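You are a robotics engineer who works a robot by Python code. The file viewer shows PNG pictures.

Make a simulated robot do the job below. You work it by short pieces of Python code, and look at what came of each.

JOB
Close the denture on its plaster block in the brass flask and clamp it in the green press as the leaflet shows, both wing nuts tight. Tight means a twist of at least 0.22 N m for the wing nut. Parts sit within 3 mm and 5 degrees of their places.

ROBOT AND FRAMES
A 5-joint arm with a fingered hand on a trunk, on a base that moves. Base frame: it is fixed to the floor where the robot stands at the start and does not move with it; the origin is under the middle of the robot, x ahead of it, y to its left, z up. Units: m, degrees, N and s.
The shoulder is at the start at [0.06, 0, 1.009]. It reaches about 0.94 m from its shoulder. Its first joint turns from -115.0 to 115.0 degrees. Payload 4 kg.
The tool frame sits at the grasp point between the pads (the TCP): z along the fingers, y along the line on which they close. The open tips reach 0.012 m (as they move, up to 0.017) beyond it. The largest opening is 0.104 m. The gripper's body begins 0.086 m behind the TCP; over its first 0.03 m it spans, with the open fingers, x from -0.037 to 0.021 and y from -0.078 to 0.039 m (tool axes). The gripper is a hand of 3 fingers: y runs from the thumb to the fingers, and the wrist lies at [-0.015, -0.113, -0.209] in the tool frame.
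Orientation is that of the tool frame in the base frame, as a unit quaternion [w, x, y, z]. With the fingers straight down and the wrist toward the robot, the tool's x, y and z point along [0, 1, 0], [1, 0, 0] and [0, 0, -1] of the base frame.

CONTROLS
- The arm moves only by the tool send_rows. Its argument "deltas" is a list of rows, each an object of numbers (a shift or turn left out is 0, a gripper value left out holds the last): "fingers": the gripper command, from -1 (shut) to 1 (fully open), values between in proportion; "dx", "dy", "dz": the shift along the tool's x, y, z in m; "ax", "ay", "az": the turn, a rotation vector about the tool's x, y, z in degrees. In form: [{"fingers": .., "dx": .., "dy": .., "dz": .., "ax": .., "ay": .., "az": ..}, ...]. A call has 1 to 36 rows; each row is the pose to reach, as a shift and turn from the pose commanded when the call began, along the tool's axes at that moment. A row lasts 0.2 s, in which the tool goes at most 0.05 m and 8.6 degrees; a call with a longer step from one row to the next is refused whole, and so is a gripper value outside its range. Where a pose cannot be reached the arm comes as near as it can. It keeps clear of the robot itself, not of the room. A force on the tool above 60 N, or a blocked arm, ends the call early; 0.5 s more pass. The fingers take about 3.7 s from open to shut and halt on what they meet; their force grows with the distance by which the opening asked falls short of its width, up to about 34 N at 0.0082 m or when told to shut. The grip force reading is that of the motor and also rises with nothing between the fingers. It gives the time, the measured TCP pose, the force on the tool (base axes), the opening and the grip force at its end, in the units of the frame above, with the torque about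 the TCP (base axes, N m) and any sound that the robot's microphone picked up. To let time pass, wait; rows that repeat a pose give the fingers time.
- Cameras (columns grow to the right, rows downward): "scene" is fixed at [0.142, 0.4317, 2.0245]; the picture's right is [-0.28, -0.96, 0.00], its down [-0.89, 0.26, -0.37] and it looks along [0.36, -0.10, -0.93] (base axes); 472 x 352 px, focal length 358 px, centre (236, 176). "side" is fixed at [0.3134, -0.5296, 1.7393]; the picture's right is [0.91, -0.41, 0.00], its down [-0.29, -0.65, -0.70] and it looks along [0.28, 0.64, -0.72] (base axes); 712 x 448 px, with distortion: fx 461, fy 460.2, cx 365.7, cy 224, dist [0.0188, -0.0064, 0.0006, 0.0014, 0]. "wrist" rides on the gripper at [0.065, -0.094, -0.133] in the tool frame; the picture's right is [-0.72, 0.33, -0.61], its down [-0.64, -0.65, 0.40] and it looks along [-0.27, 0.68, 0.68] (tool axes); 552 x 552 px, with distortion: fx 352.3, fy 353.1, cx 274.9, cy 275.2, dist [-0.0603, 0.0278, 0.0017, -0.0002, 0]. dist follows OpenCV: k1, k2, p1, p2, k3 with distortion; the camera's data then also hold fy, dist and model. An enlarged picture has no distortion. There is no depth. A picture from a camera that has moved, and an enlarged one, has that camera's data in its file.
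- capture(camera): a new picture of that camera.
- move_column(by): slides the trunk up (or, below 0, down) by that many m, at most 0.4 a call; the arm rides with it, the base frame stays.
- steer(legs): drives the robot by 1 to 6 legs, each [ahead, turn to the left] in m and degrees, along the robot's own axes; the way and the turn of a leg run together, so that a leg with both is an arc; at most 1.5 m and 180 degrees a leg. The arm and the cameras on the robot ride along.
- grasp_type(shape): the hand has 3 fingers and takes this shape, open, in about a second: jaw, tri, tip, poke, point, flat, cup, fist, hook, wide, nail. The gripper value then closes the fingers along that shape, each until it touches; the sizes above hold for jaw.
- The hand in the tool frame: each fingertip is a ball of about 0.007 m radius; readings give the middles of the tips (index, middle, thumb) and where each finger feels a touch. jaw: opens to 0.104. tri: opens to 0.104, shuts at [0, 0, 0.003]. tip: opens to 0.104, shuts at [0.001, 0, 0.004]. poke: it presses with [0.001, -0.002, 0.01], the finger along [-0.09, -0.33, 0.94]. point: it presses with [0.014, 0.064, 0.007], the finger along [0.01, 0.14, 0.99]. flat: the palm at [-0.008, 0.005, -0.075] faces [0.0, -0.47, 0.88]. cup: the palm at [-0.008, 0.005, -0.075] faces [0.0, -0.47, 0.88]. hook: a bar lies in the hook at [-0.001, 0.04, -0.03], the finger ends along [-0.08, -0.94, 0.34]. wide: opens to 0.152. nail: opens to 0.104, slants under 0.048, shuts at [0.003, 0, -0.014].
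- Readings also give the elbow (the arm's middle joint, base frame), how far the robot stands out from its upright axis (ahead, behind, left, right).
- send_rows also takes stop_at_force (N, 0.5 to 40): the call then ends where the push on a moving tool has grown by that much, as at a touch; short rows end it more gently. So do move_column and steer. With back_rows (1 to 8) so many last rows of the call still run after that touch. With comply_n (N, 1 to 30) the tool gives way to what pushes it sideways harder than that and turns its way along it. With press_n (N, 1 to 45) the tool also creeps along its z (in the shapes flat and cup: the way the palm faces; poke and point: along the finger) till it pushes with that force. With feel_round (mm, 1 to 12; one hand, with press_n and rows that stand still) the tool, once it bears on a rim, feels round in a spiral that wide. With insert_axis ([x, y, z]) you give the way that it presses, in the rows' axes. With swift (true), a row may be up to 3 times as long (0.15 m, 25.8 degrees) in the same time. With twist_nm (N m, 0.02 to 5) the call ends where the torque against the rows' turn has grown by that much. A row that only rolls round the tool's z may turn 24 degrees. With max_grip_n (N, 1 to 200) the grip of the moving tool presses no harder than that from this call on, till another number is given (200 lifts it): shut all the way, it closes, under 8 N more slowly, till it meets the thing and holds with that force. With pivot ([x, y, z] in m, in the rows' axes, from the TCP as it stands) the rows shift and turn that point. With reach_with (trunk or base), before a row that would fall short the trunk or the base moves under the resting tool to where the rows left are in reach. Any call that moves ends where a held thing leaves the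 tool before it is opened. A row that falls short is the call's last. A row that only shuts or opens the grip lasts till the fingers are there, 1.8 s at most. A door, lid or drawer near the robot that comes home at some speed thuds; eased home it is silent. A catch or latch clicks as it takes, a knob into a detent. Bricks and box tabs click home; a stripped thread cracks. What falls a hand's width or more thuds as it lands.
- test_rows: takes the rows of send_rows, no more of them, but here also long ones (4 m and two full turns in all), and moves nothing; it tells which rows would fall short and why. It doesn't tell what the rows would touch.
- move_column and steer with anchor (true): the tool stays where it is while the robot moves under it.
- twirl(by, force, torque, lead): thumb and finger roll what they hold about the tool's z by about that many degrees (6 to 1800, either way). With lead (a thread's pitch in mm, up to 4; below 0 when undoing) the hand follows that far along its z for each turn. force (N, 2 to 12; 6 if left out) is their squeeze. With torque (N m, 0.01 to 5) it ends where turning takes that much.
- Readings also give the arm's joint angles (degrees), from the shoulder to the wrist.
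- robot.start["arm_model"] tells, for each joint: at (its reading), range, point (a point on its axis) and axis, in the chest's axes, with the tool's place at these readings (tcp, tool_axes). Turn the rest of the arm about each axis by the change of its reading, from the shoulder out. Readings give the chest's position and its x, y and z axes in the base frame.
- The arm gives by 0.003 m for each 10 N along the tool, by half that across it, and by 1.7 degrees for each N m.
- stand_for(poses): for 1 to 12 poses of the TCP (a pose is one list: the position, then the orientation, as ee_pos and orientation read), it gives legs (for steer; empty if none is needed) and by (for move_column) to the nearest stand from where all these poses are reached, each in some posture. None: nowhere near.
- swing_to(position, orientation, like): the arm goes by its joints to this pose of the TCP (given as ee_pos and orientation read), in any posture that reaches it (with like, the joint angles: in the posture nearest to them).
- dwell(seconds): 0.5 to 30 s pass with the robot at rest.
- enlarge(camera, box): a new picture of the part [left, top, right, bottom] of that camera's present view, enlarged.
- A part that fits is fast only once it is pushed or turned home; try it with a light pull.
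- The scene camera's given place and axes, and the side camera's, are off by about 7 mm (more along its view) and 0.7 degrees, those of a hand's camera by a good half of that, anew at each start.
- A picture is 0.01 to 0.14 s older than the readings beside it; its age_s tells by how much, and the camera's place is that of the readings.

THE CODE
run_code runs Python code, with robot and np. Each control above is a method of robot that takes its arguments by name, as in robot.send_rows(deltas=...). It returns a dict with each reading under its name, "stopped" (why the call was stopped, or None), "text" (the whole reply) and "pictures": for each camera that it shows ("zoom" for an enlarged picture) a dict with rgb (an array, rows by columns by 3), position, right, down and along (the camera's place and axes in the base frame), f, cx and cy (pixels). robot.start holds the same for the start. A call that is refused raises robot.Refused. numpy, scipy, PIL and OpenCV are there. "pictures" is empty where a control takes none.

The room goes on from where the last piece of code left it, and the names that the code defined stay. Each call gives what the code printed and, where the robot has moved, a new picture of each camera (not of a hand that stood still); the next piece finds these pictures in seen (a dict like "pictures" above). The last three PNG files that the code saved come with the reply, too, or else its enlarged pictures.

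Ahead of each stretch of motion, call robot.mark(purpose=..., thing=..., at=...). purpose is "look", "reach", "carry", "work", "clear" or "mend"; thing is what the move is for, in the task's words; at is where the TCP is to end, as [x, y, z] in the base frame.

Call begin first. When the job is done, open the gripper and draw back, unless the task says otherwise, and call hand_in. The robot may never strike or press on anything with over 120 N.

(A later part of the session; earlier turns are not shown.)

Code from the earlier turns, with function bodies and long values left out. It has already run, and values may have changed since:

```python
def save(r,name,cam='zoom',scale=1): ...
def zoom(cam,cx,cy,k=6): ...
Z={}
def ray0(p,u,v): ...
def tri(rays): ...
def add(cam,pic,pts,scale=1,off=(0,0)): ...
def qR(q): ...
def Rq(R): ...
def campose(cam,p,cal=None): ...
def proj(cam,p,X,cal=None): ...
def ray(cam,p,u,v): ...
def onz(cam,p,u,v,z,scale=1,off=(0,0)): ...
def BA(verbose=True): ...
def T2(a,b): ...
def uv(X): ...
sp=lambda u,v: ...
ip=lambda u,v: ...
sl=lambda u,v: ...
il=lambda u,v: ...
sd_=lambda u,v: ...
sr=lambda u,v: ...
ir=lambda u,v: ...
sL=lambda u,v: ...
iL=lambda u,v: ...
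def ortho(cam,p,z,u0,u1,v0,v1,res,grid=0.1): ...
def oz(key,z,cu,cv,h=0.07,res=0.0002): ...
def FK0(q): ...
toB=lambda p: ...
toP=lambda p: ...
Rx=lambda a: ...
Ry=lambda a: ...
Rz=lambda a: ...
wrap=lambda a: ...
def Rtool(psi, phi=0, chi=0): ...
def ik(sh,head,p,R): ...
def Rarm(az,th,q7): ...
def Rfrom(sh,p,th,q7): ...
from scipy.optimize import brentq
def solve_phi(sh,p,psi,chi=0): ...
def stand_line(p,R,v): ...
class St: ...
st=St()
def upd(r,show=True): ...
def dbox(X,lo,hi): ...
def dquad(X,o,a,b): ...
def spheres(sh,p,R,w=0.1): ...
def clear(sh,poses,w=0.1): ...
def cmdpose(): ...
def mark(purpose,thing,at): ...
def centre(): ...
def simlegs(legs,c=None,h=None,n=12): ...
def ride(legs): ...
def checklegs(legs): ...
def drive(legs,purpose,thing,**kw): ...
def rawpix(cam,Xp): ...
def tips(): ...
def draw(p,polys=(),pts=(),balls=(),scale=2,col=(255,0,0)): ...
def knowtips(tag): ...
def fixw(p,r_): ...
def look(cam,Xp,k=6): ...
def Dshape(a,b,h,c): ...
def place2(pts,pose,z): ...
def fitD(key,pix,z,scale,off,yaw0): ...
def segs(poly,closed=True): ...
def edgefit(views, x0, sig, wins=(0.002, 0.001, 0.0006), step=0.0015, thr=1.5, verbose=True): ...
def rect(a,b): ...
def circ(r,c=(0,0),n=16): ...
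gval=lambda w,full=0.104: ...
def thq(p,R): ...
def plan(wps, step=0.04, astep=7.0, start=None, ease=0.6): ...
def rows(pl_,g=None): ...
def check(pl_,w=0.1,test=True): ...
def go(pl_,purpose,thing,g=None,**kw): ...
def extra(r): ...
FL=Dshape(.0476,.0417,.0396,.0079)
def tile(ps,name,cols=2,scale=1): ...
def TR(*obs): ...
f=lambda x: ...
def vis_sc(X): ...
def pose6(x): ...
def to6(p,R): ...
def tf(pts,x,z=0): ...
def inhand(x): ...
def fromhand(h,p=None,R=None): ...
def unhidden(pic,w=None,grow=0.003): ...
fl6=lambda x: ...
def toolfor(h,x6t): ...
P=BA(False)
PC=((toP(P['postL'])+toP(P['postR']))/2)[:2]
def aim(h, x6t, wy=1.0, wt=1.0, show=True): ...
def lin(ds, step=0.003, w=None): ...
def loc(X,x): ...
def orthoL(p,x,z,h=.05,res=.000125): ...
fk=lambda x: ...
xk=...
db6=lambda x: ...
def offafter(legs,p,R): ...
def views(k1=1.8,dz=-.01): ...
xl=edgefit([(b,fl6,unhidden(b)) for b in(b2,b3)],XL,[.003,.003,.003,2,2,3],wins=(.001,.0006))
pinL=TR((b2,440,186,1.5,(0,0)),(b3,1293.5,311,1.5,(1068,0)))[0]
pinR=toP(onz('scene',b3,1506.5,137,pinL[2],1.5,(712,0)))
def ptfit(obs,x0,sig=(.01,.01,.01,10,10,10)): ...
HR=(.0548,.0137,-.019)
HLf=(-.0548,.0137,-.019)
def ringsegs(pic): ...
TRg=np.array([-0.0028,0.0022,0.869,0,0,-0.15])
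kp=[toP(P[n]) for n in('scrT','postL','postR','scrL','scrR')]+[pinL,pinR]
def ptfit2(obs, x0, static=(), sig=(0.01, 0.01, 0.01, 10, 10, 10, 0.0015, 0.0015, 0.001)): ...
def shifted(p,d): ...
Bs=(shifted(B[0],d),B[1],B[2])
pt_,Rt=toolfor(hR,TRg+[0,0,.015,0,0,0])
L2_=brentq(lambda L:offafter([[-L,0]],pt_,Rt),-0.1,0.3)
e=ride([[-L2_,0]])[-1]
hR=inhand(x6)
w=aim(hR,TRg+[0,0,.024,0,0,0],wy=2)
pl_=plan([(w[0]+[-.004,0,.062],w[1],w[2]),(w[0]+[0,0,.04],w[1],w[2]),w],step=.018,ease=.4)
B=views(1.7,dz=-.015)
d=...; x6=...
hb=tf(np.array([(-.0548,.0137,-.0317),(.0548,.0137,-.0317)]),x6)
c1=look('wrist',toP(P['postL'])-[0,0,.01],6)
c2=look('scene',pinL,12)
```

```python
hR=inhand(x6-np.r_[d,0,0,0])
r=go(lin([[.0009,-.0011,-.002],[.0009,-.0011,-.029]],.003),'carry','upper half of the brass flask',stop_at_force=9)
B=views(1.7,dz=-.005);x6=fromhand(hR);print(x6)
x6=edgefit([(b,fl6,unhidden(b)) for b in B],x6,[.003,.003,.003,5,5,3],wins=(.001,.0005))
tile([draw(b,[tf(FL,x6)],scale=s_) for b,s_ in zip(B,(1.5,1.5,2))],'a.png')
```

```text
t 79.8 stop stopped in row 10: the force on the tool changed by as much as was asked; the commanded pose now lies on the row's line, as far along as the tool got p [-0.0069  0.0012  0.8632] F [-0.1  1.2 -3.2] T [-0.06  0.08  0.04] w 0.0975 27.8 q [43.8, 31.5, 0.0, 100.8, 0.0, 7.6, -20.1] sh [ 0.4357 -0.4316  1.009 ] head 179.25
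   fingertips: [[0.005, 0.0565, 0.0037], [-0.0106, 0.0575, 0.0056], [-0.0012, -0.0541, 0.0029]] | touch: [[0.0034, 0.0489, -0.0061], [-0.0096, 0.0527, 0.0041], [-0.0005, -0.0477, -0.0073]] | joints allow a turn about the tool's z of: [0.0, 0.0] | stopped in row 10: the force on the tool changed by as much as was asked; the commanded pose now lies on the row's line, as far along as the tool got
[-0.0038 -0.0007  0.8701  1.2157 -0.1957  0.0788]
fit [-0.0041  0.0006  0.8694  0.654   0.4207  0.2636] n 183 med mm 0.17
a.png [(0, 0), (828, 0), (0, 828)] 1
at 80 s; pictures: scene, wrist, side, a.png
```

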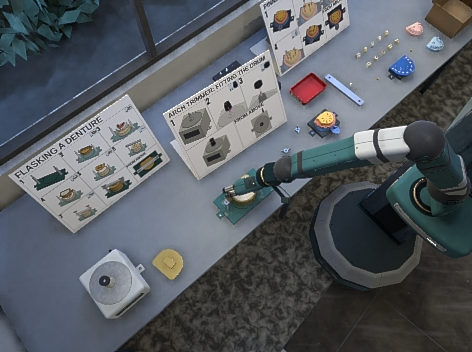

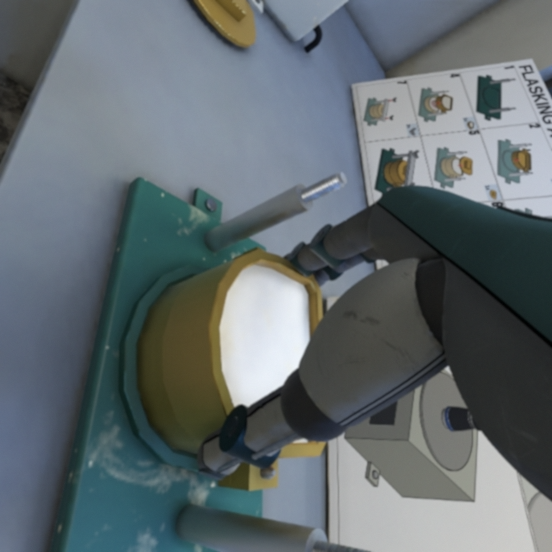

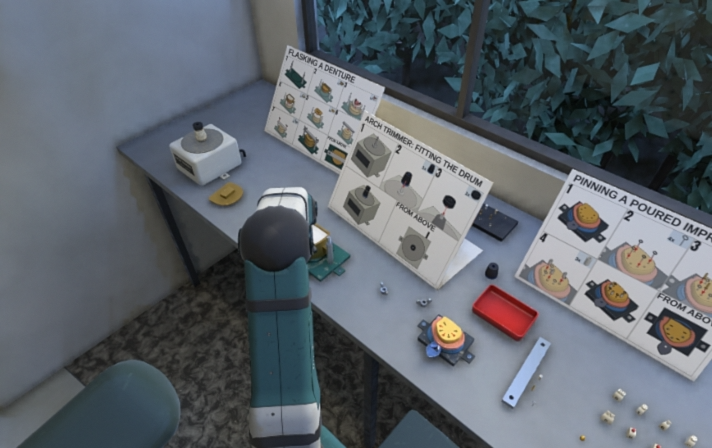

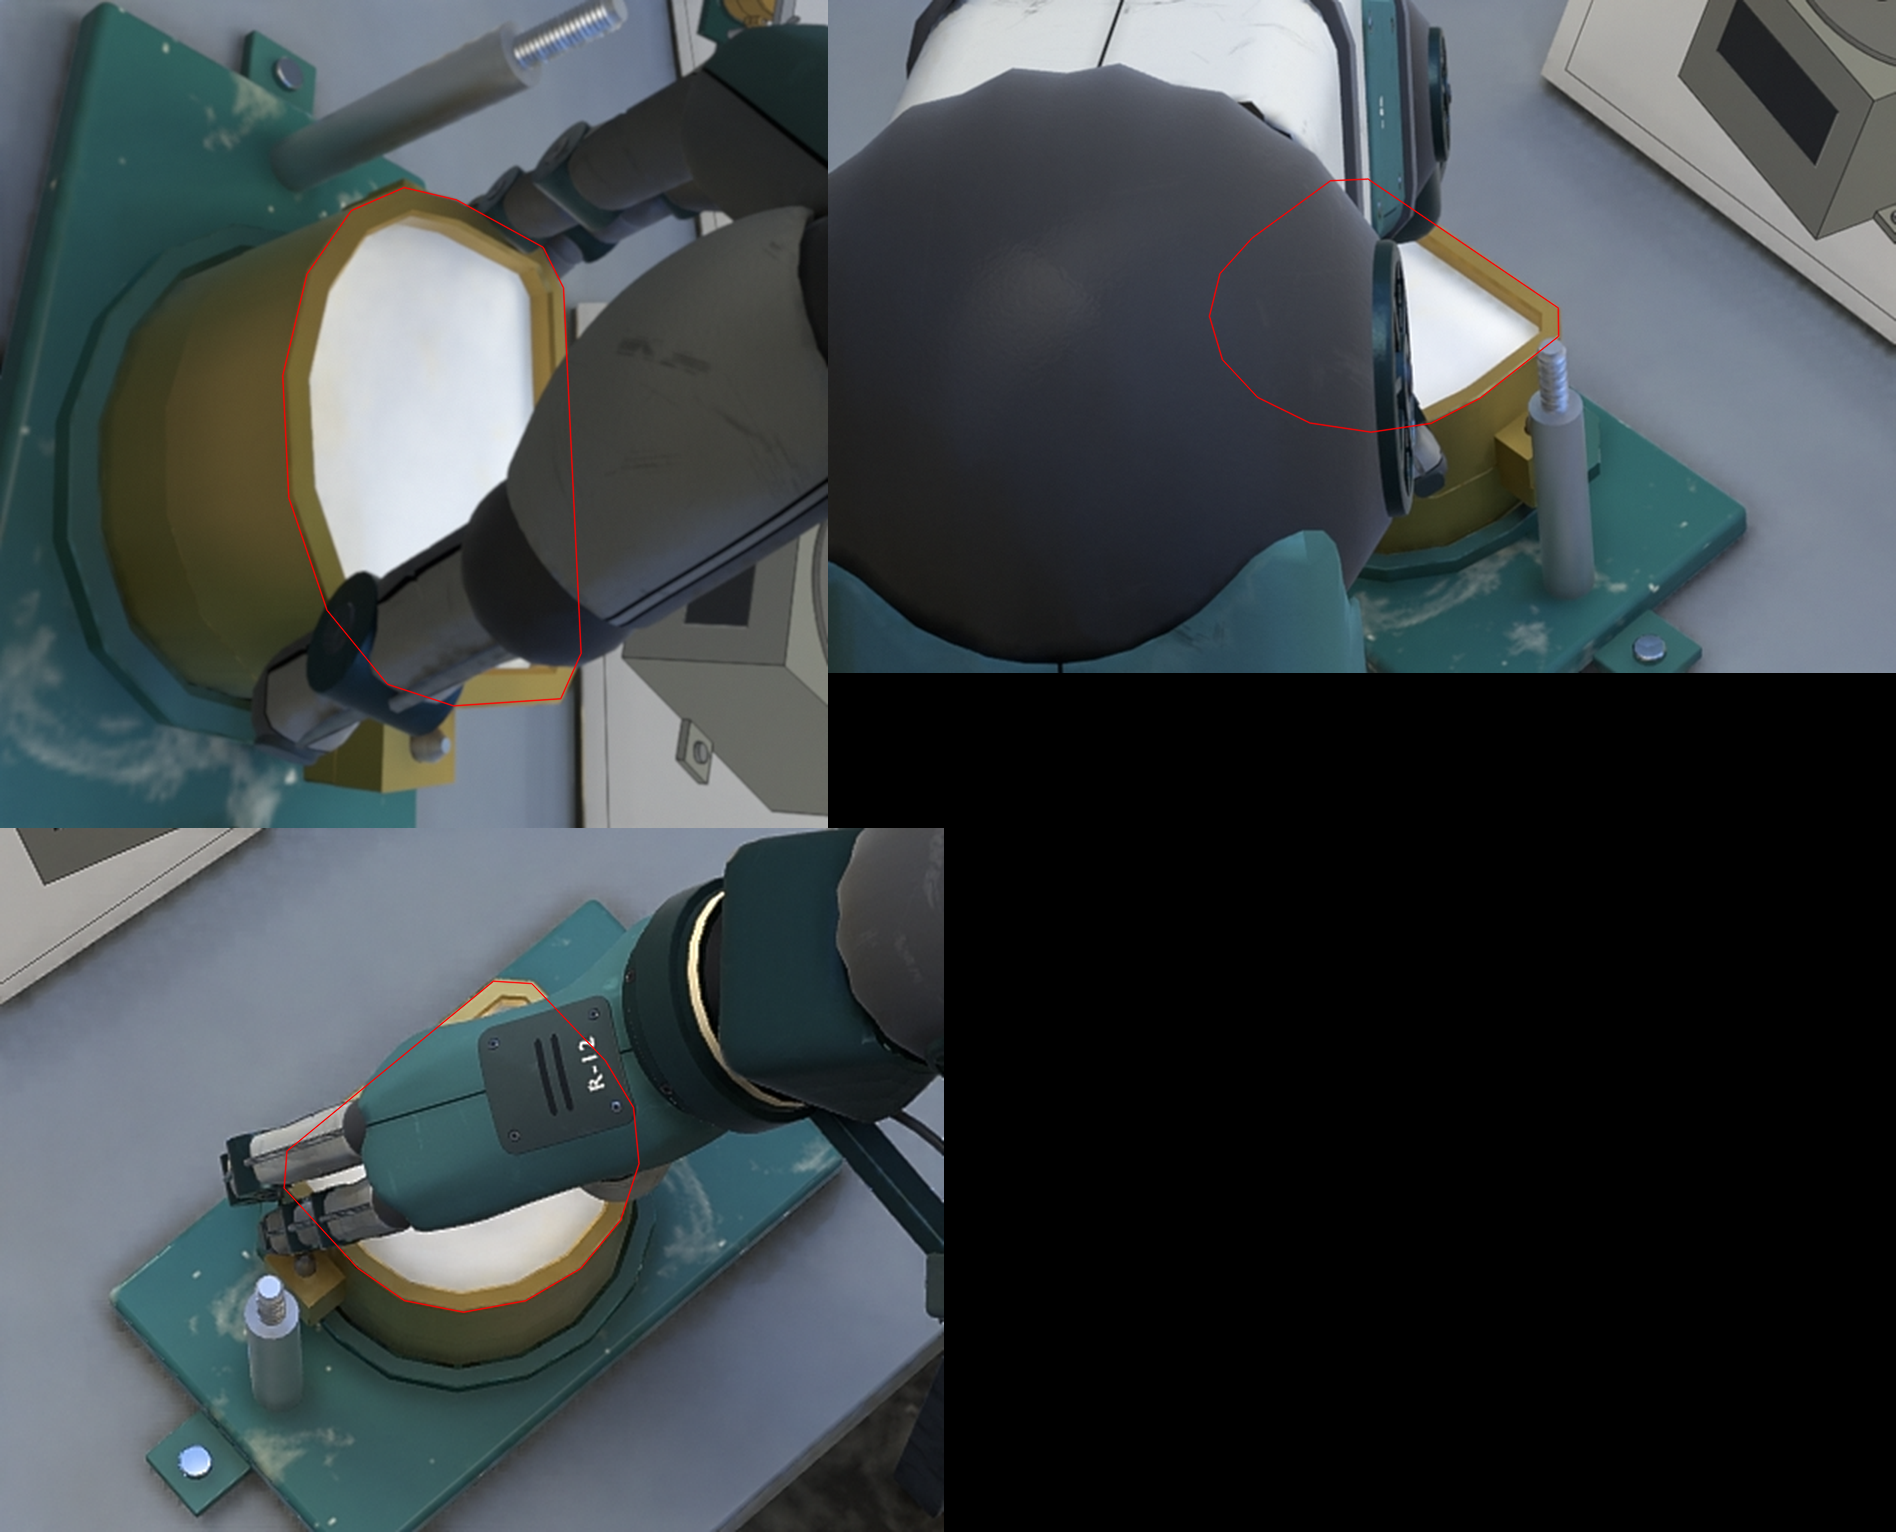

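```python
gw=lambda w:gval(w,.152)
mark('clear','upper half of the brass flask',st.p+[0,0,.08])
r=upd(robot.send_rows(deltas=[dict(fingers=gw(.113))]));extra(r)
s=cmdpose();th,q7=thq(*s)
pl_=plan([(s[0]+[0.001,0.001,.03],th,q7),(s[0]+[-.002,0,.07],th,q7),([-.07,-.10,.96],th,q7),([-.12,-.28,.96],th,q7)],step=.04,ease=.4)
print(clear(st.sh,pl_[1],.113))
sv=(st.p,st.R);st.p,st.R=pl_[1][-1];checklegs([[.125,-42]]);st.p,st.R=sv
```

```text
t 81.4 stop None p [-0.0036  0.0036  0.8629] F [-0.1  0.3 -0.9] T [-0.03 -0.01  0.  ] w 0.1129 0.0 q [44.0, 31.5, 0.0, 100.8, 0.0, 7.6, -20.3] sh [ 0.4374 -0.4308  1.0087] head 179.25
   mean force: [0.05, 0.73, -0.43] | fingertips: [[0.0048, 0.0633, 0.0004], [-0.0105, 0.0639, 0.0022], [0.0003, -0.0646, -0.0019]] | joints allow a turn about the tool's z of: [0.0, 0.0]
{'postL': (0.005, 'fing'), 'postR': (0.018, 'thumb')}
end sh [ 0.3398 -0.3455  1.0087] head 137.2 tcp [0.0264 0.1395 0.96  ] arm {'postL': (0.047, 'fing'), 'L2': (0.031, 'fing')} max v -0.386 leg 0.333 wall 1.234
at 81 s; pictures: scene, wrist, side
```

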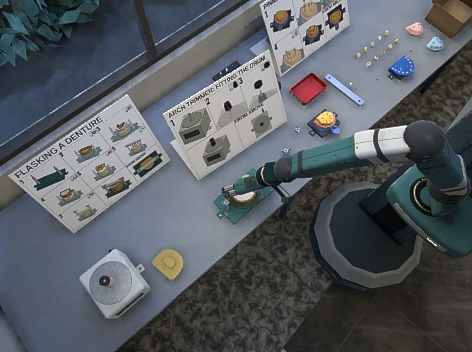

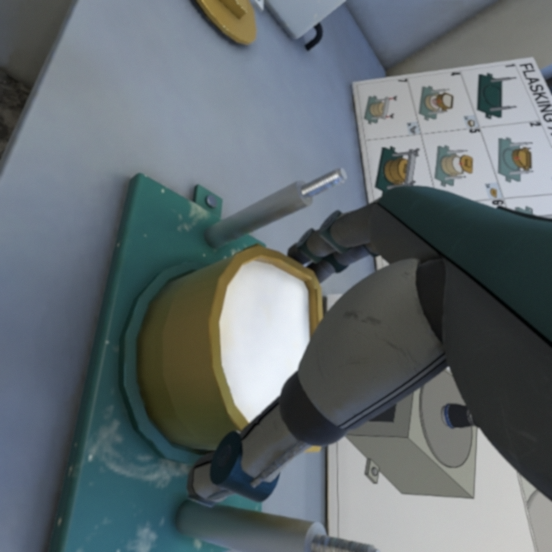

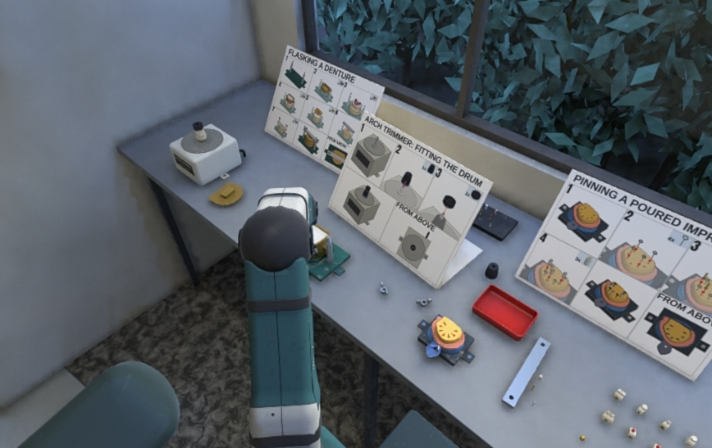

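```python
pl_=plan([(s[0]+[0.001,0.001,.03],th,q7),(s[0]+[-.002,0.001,.07],th,q7),([-.12,.025,.96],th,q7)],step=.03,ease=.4)
n=len(pl_[1]);g=[gw(.113) if p[2]<.905 else gw(.07) for p,R in pl_[1]]
if check(pl_,.113): go(pl_,'clear','upper half of the brass flask',g)
mark('reach','lid of the brass flask',[*xk[:2],.824])
r=upd(robot.steer(legs=[[.125,-42]],anchor=True));extra(r)
b2=look('side',[*PC,.86],6);b3=look('scene',[*PC,.86],6);c1=look('wrist',[*xk[:2],.815],4);c2=look('scene',[*xk[:2],.815],6)
KN=rect(.0188,.0119)+[0,-.0009]
lid6=lambda x:segs(tf(FL,x))+segs(tf(KN,x,.0124))
XK=edgefit([(b,lid6,unhidden(b)) for b in(c1,c2,Z['si_lid'])],[*xk[:2],xk[3],0,0,xk[2]],[.003,.003,.003,.1,.1,3],wins=(.0012,.0006))
tile([draw(b,[tf(FL,XK),tf(KN,XK,.0124)],scale=1.5) for b in(b2,b3,c1,c2)],'a.png')
```

```text
8 rows ok True qmin [ 39.  26.  67.   9. -20.] qmax [ 44.  41. 100.  32. -20.] {'postL': (0.004, 'fing'), 'postR': (0.018, 'thumb')}
every row is in reach
t 83.5 stop None p [-0.1202  0.025   0.9611] F [ 0.5  0.4 -0.7] T [0.03 0.02 0.01] w 0.0707 0.1 q [38.7, 41.0, 0.0, 67.0, 0.0, 32.2, -20.5] sh [ 0.4376 -0.4316  1.0088] head 179.25
   fingertips: [[0.0058, 0.0409, 0.0042], [-0.0112, 0.0423, 0.0045], [-0.0001, -0.0421, 0.0027]] | joints allow a turn about the tool's z of: [0.0, 0.0]
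t 90.1 stop None p [-0.1185  0.0302  0.9611] F [ 0.1 -0.5  0.2] T [ 0.02  0.   -0.01] w 0.0715 0.1 q [-3.6, 19.3, 0.0, 101.8, 0.0, 19.1, -20.4] sh [ 0.3385 -0.3455  1.0095] head 136.8
   fingertips: [[0.0061, 0.042, 0.0044], [-0.0112, 0.0423, 0.0045], [-0.001, -0.0436, 0.0026]]
fit [ -0.3468  -0.0125   0.8105   0.0718   0.2722 100.1218] n 601 med mm 0.17
a.png [(0, 0), (1068, 0), (0, 673), (828, 673)] 1
at 90 s; pictures: scene, wrist, side, a.png
```

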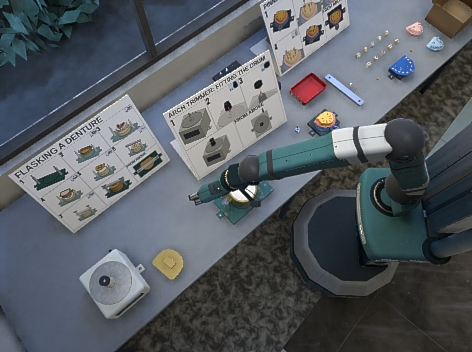

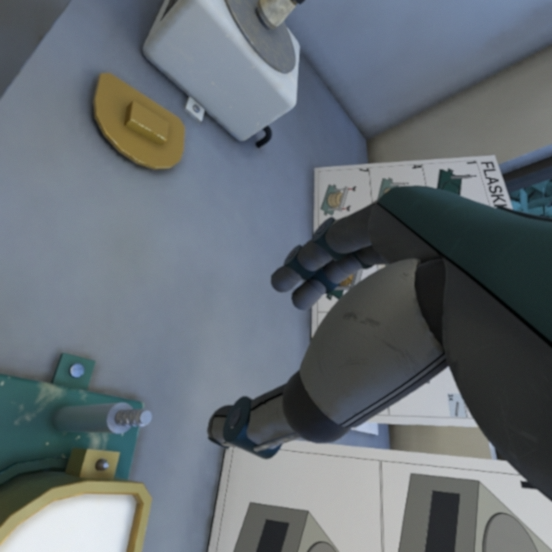

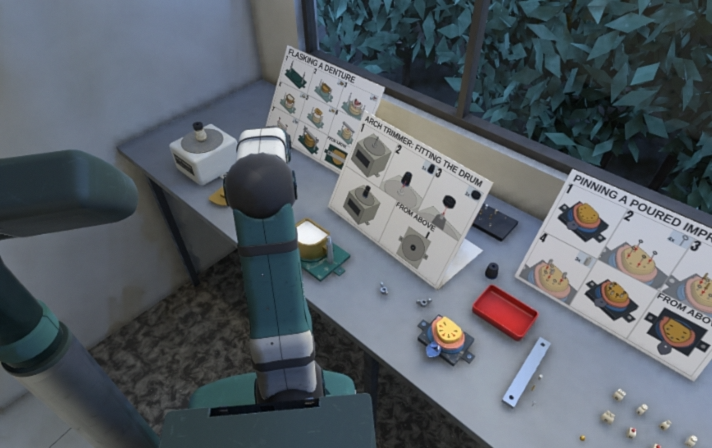

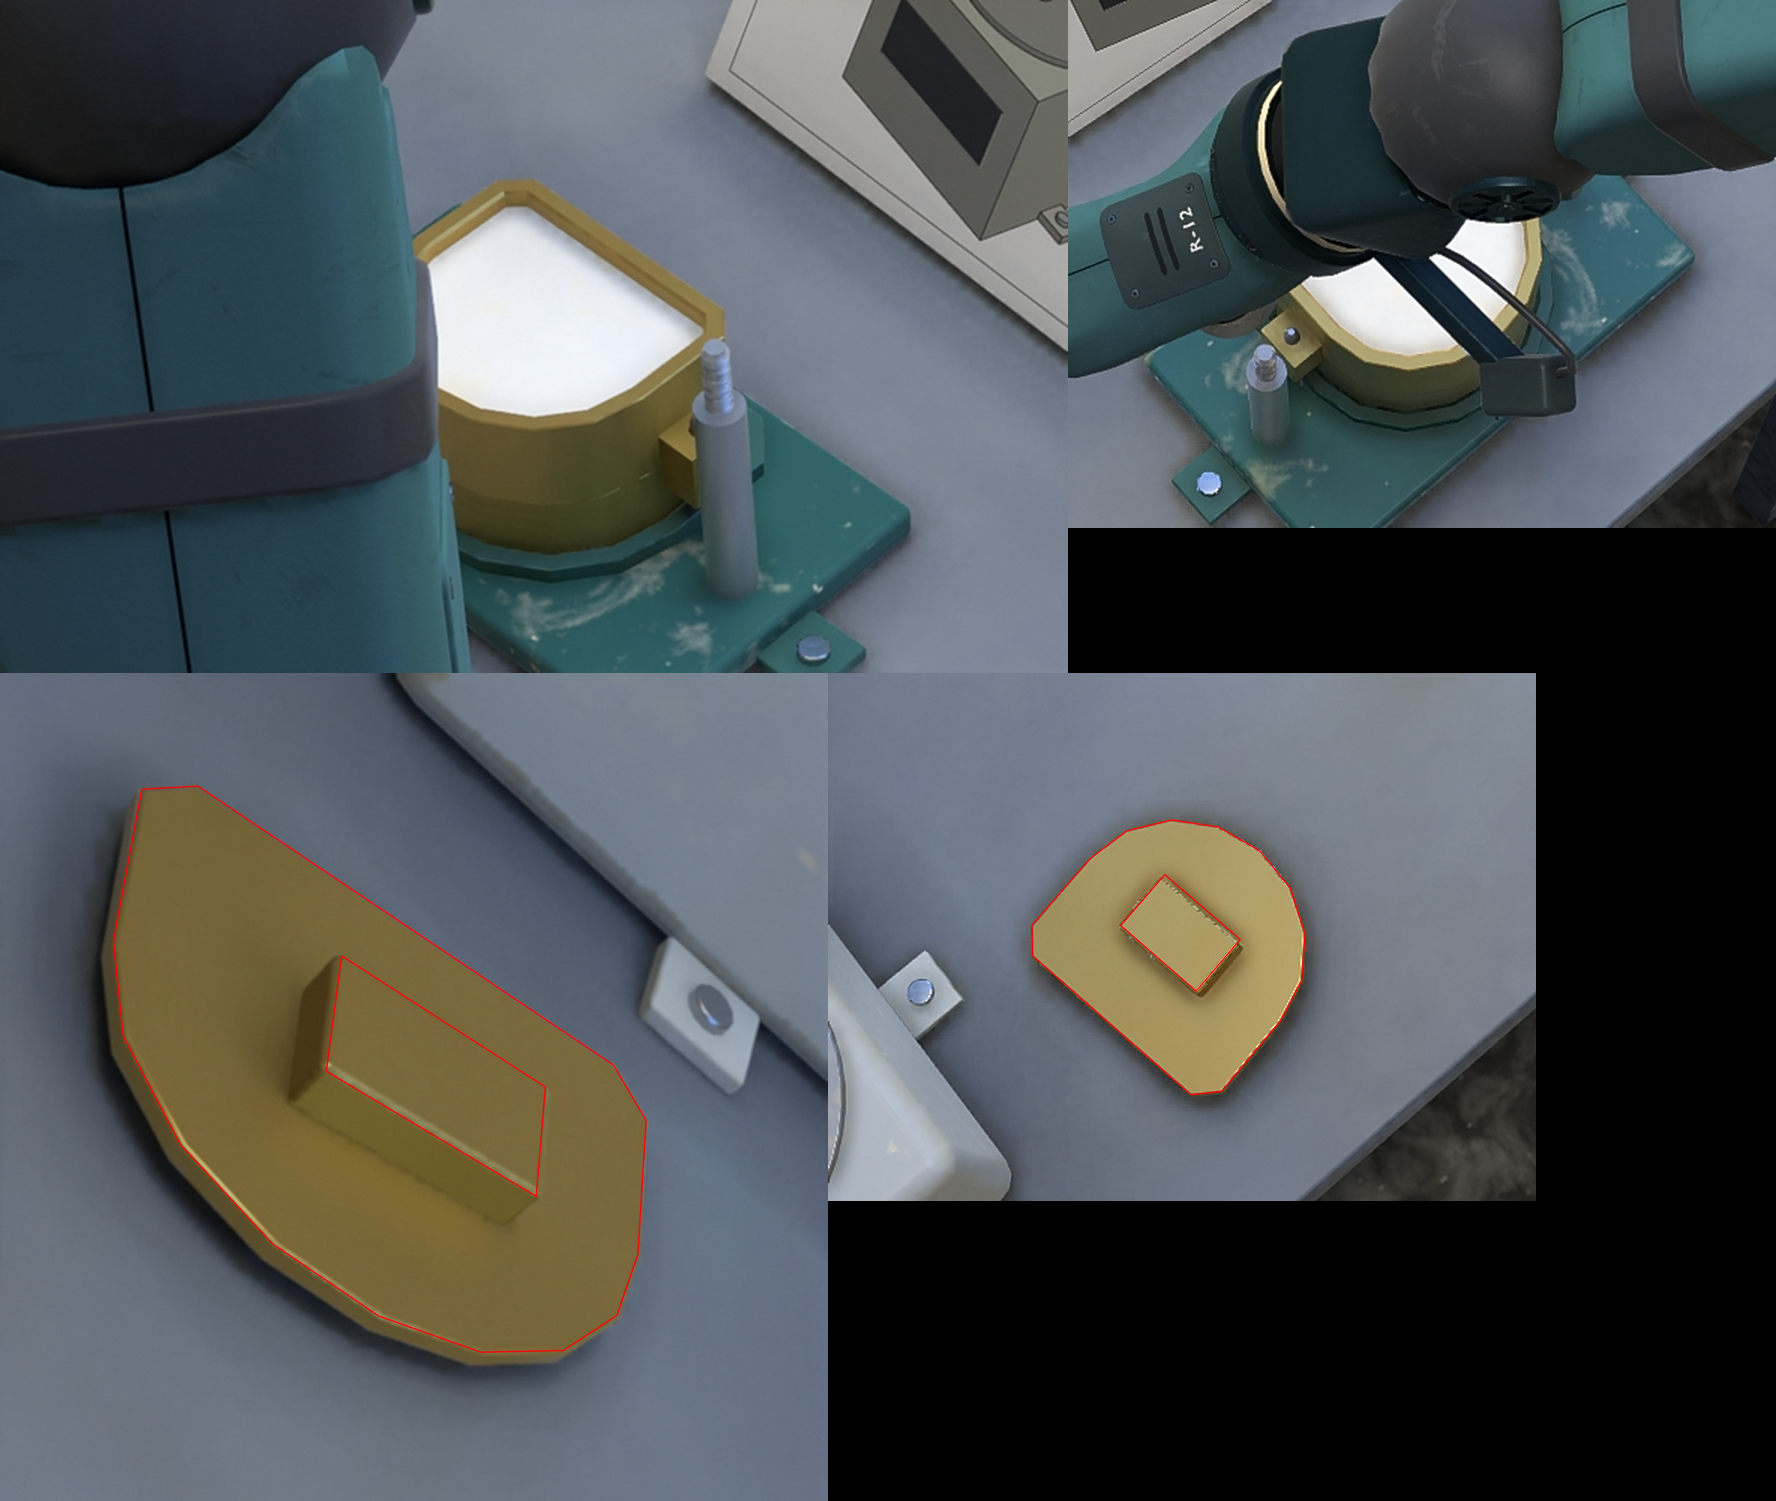

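```python
RINGV=(b2,b3)
XK=np.array([-0.3467,-0.0126,0.8106,0,0,100.2])
psi=XK[5]+90-19; com=tf(np.array([[0,.0028,0]]),XK)[0]
pg=np.r_[com[:2],.8236]-Rtool(psi)@[-.0027,.0044,0]
phi=solve_phi(st.sh,pg,psi);Rg=Rtool(psi,phi);th,q7=thq(pg,Rg);print(pg,phi,ik(st.sh,st.head,pg,Rg)['D'])
pl_=plan([(pg+[.04,.004,.085],th,q7),(pg+[0,0,.022],th,q7)],step=.035,ease=.4)
if check(pl_,.045): go(pl_,'reach','lid of the brass flask',gw(.046))
B=views(1.9,dz=-.025)
x6=edgefit([(B[0],lid6,unhidden(B[0]))],XK,[.003,.003,.003,.1,.1,3],wins=(.0015,.0006));print(cmdpose()[0]-st.p)
tile([draw(b,[tf(FL,x6),tf(KN,x6,.0124)],balls=tips(),scale=1.5) for b in B],'a.png')
```

```text
[-0.3455 -0.0164  0.8236] -13.300699687375355 0.6410347016263187
10 rows ok True qmin [-17.  20.  58.  20. -21.] qmax [ -5.  56. 100.  28. -20.] {'postL': (0.039, 'thumb'), 'trim': (0.038, 'fing')}
every row is in reach
t 92.6 stop None p [-0.3441 -0.0162  0.8453] F [-0.5  0.2 -0.3] T [0.02 0.02 0.04] w 0.0455 0.1 q [-17.4, 56.4, 0.0, 58.2, 0.0, 26.6, -21.7] sh [ 0.3397 -0.3453  1.0095] head 136.83
   fingertips: [[0.006, 0.0293, 0.0046], [-0.0103, 0.0299, 0.0047], [-0.0002, -0.031, 0.0036]] | joints allow a turn about the tool's z of: [0.0, 0.0]
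fit [ -0.3456  -0.0115   0.81     0.2336  -0.0202 100.3953] n 152 med mm 0.11
[-0.0013  0.0001  0.0009]
a.png [(0, 0), (828, 0), (0, 828)] 1
at 93 s; pictures: scene, wrist, side, a.png
```

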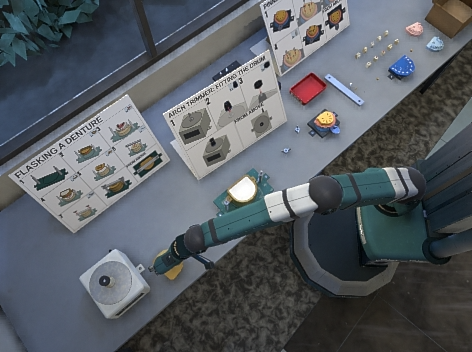

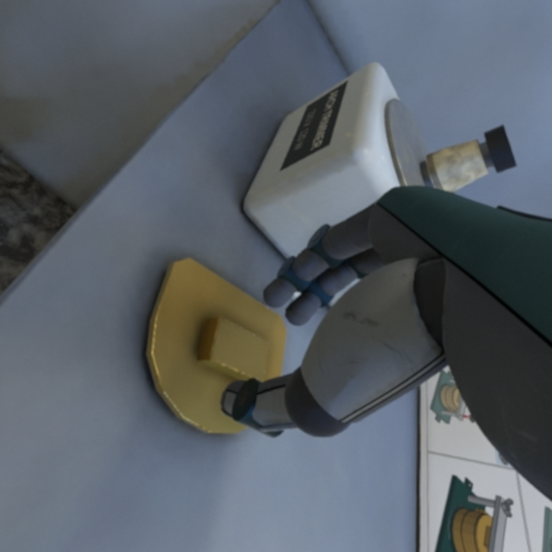

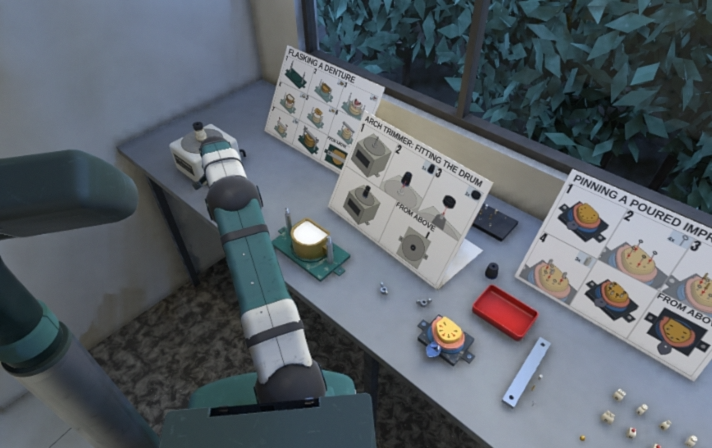

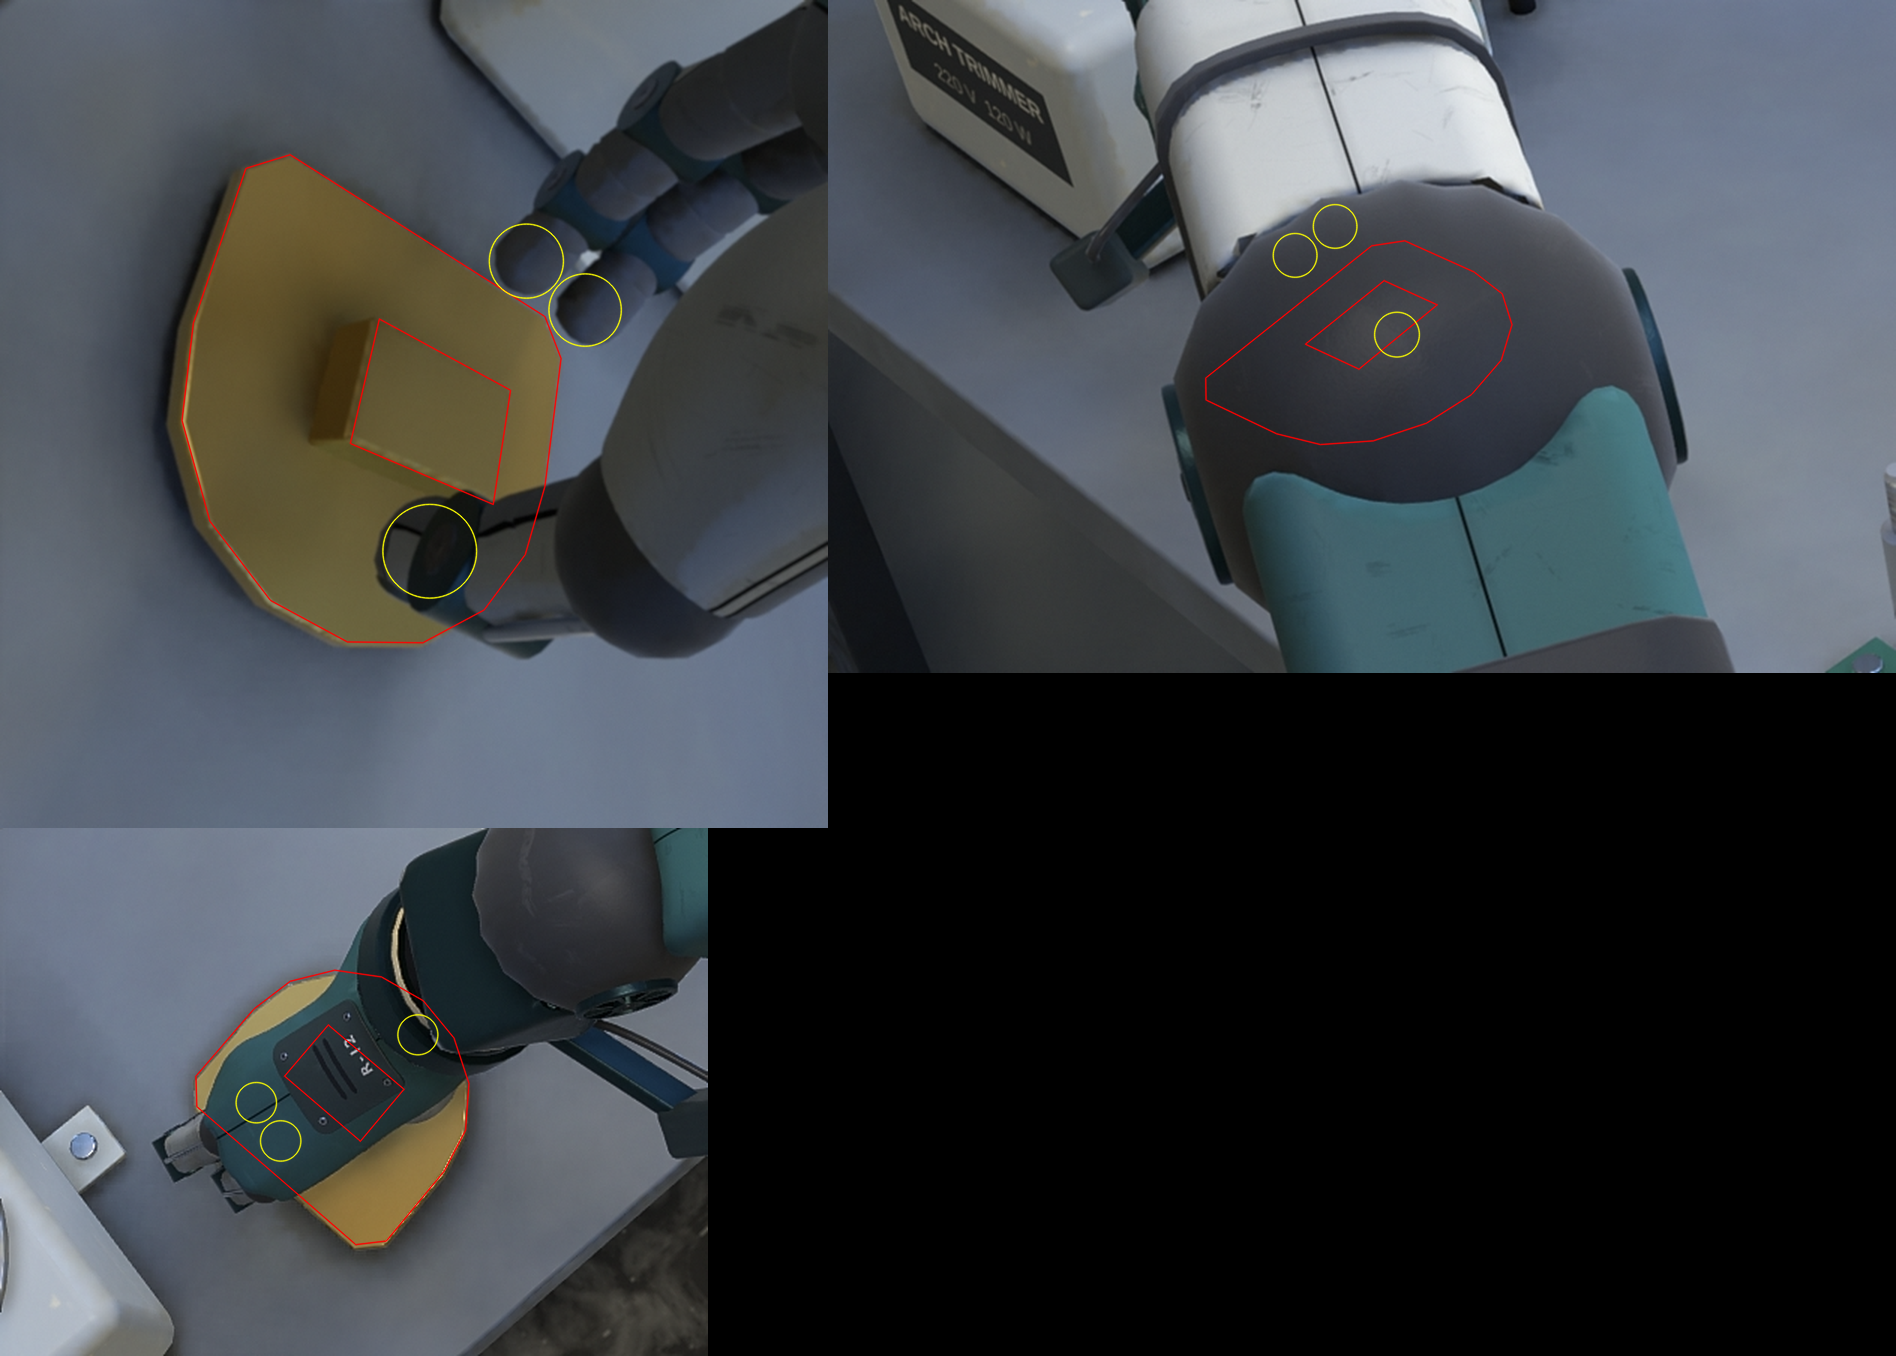

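```python
RINGV=(look('side',[*PC,.86],6),look('scene',[*PC,.86],6))
r=go(lin([[0,.001,-.008],[0,.001,-.0245]],.004),'reach','lid of the brass flask',stop_at_force=2.5)
print(tips(),cmdpose()[0])
r=upd(robot.send_rows(deltas=[dict(fingers=-1)],max_grip_n=28));extra(r)
B=views(1.9,dz=-.01)
x6=edgefit([(b,lid6,unhidden(b)) for b in(B[0],B[2])],XK,[.003,.003,.003,.3,.3,5],wins=(.003,.0015,.0006))
tile([draw(b,[tf(FL,x6),tf(KN,x6,.0124)],balls=tips(),scale=1.5) for b in(B[0],B[2])],'a.png')
```

```text
t 94.6 stop stopped in row 7: the force on the tool changed by as much as was asked; the commanded pose now lies on the row's line, as far along as the tool got p [-0.3451 -0.0154  0.8243] F [ 0.3 -0.   1.9] T [0.03 0.02 0.01] w 0.0455 0.1 q [-17.3, 58.1, 0.0, 58.5, 0.0, 24.5, -21.7] sh [ 0.3388 -0.3459  1.0091] head 136.84
   fingertips: [[0.006, 0.0293, 0.0046], [-0.0103, 0.0299, 0.0047], [-0.0002, -0.031, 0.0036]] | touch: [[0.0099, 0.0323, 0.0121], -, -] | joints allow a turn about the tool's z of: [0.0, 0.0] | stopped in row 7: the force on the tool changed by as much as was asked; the commanded pose now lies on the row's line, as far along as the tool got
[[-0.3748 -0.0157  0.8184]
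 [-0.373   0.0001  0.8221]
 [-0.3143 -0.0191  0.8209]] [-0.3454 -0.0151  0.8254]
t 96.4 stop None p [-0.3458 -0.0136  0.8253] F [-0.6  2.6  1.4] T [-0.    0.19 -0.01] w 0.0196 28.0 q [-17.3, 58.0, 0.0, 58.6, 0.0, 24.3, -21.7] sh [ 0.3384 -0.3445  1.0092] head 136.82
   mean force: [-0.1, 1.07, 0.95] | fingertips: [[0.011, 0.0142, 0.0046], [-0.0112, 0.021, 0.0031], [-0.0002, -0.0163, 0.0035]] | touch: [[0.0107, 0.0104, 0.0053], [-0.0117, 0.0174, 0.0066], [0.0002, -0.0118, 0.0026]] | joints allow a turn about the tool's z of: [0.0, 0.0]
fit [-0.3458 -0.0128  0.8108 -0.7409 -0.6855 99.086 ] n 191 med mm 0.2
a.png [(0, 0), (828, 0)] 1
at 96 s; pictures: scene, wrist, side, a.png
```

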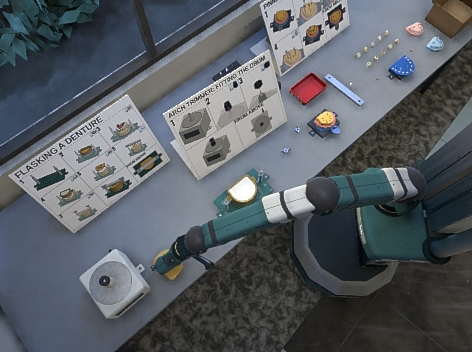

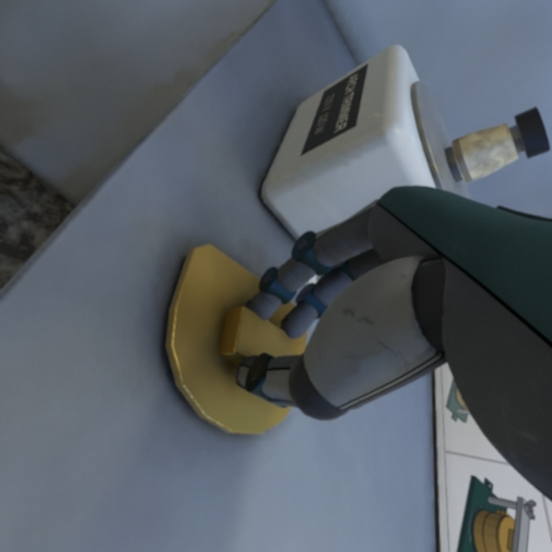

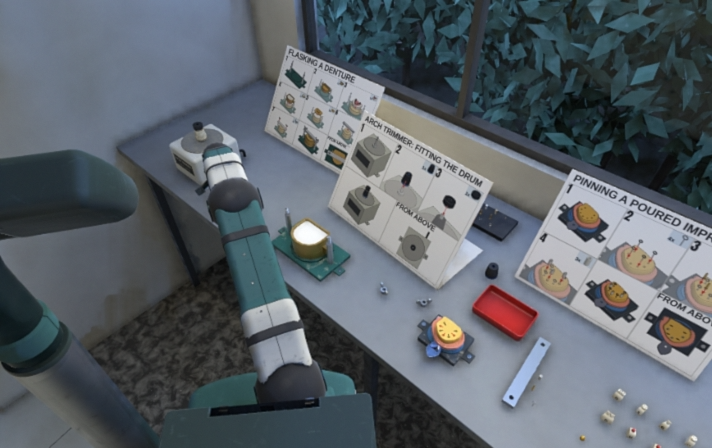

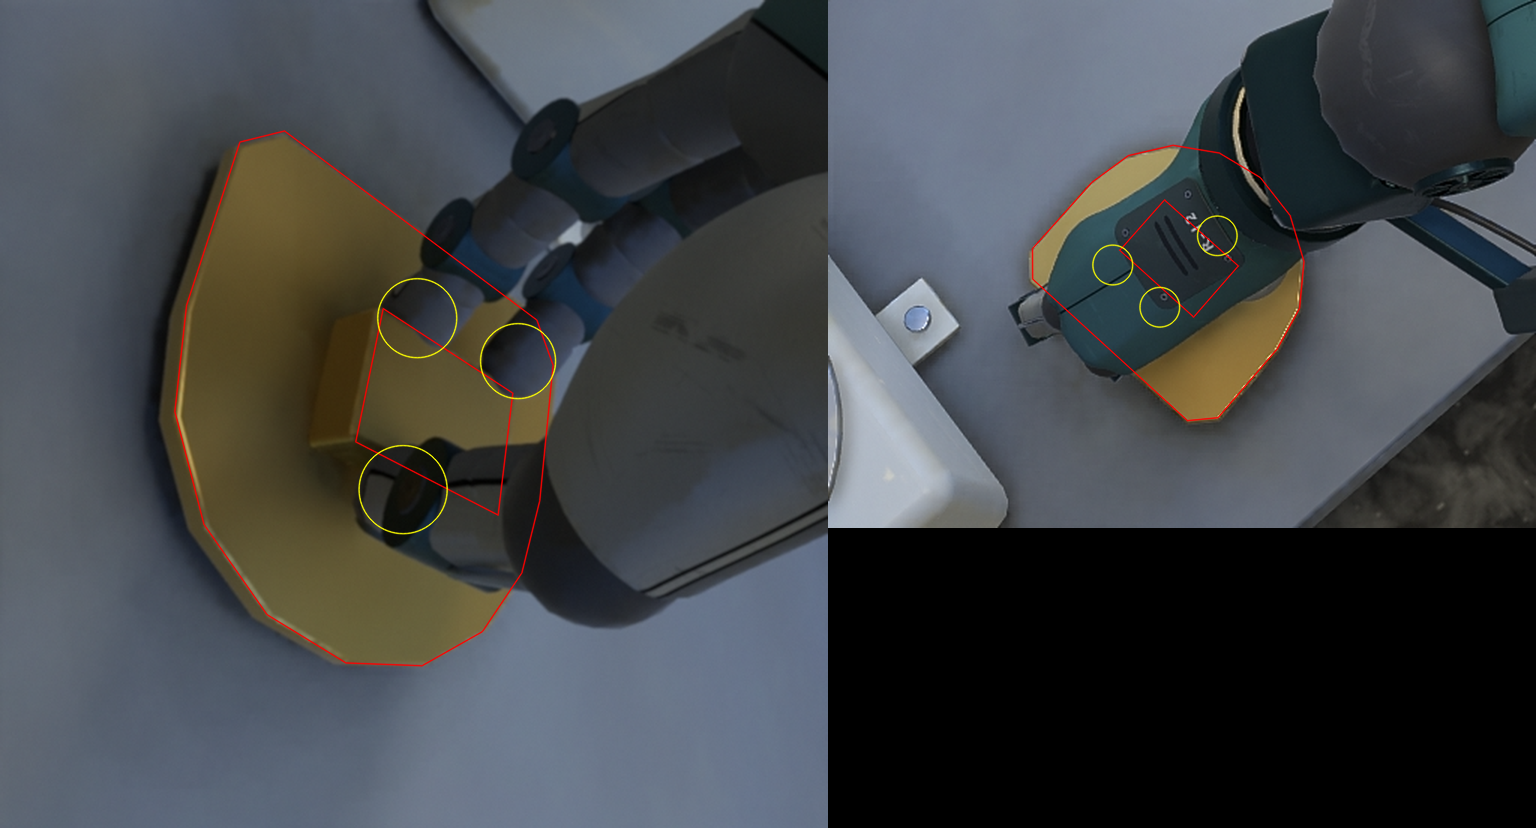

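```python
hK=inhand(x6)
r=go(lin([[0,0,.004],[0,0,.022]],.005),'carry','lid of the brass flask')
B=views(1.9,dz=-.01);print(fromhand(hK))
x6=edgefit([(b,lid6,unhidden(b)) for b in(B[0],B[2])],fromhand(hK),[.003,.003,.003,5,5,5],wins=(.003,.0015,.0006))
tile([draw(b,[tf(FL,x6),tf(KN,x6,.0124)],balls=tips(),scale=s_) for b,s_ in zip((B[0],B[2]),(1.5,2))],'a.png')
```

```text
t 97.9 stop None p [-0.3454 -0.0153  0.8458] F [-0.4 -0.1 -6.4] T [-0.02 -0.02  0.01] w 0.0184 27.9 q [-17.4, 56.2, 0.0, 58.3, 0.0, 26.5, -21.6] sh [ 0.3388 -0.3444  1.008 ] head 136.84
   fingertips: [[0.0039, 0.0184, 0.0051], [-0.0109, 0.0168, 0.0023], [0.0037, -0.015, 0.002]] | touch: [[0.0033, 0.0143, 0.005], [-0.0068, 0.0134, 0.0082], [0.0043, -0.0104, 0.0015]] | joints allow a turn about the tool's z of: [0.0, 0.0]
[-0.3453 -0.0146  0.8313 -1.1006 -0.6967 99.0804]
fit [-0.343  -0.0165  0.8328 -6.3709 -2.7325 98.1247] n 138 med mm 0.16
a.png [(0, 0), (828, 0)] 1
at 98 s; pictures: scene, wrist, side, a.png
```

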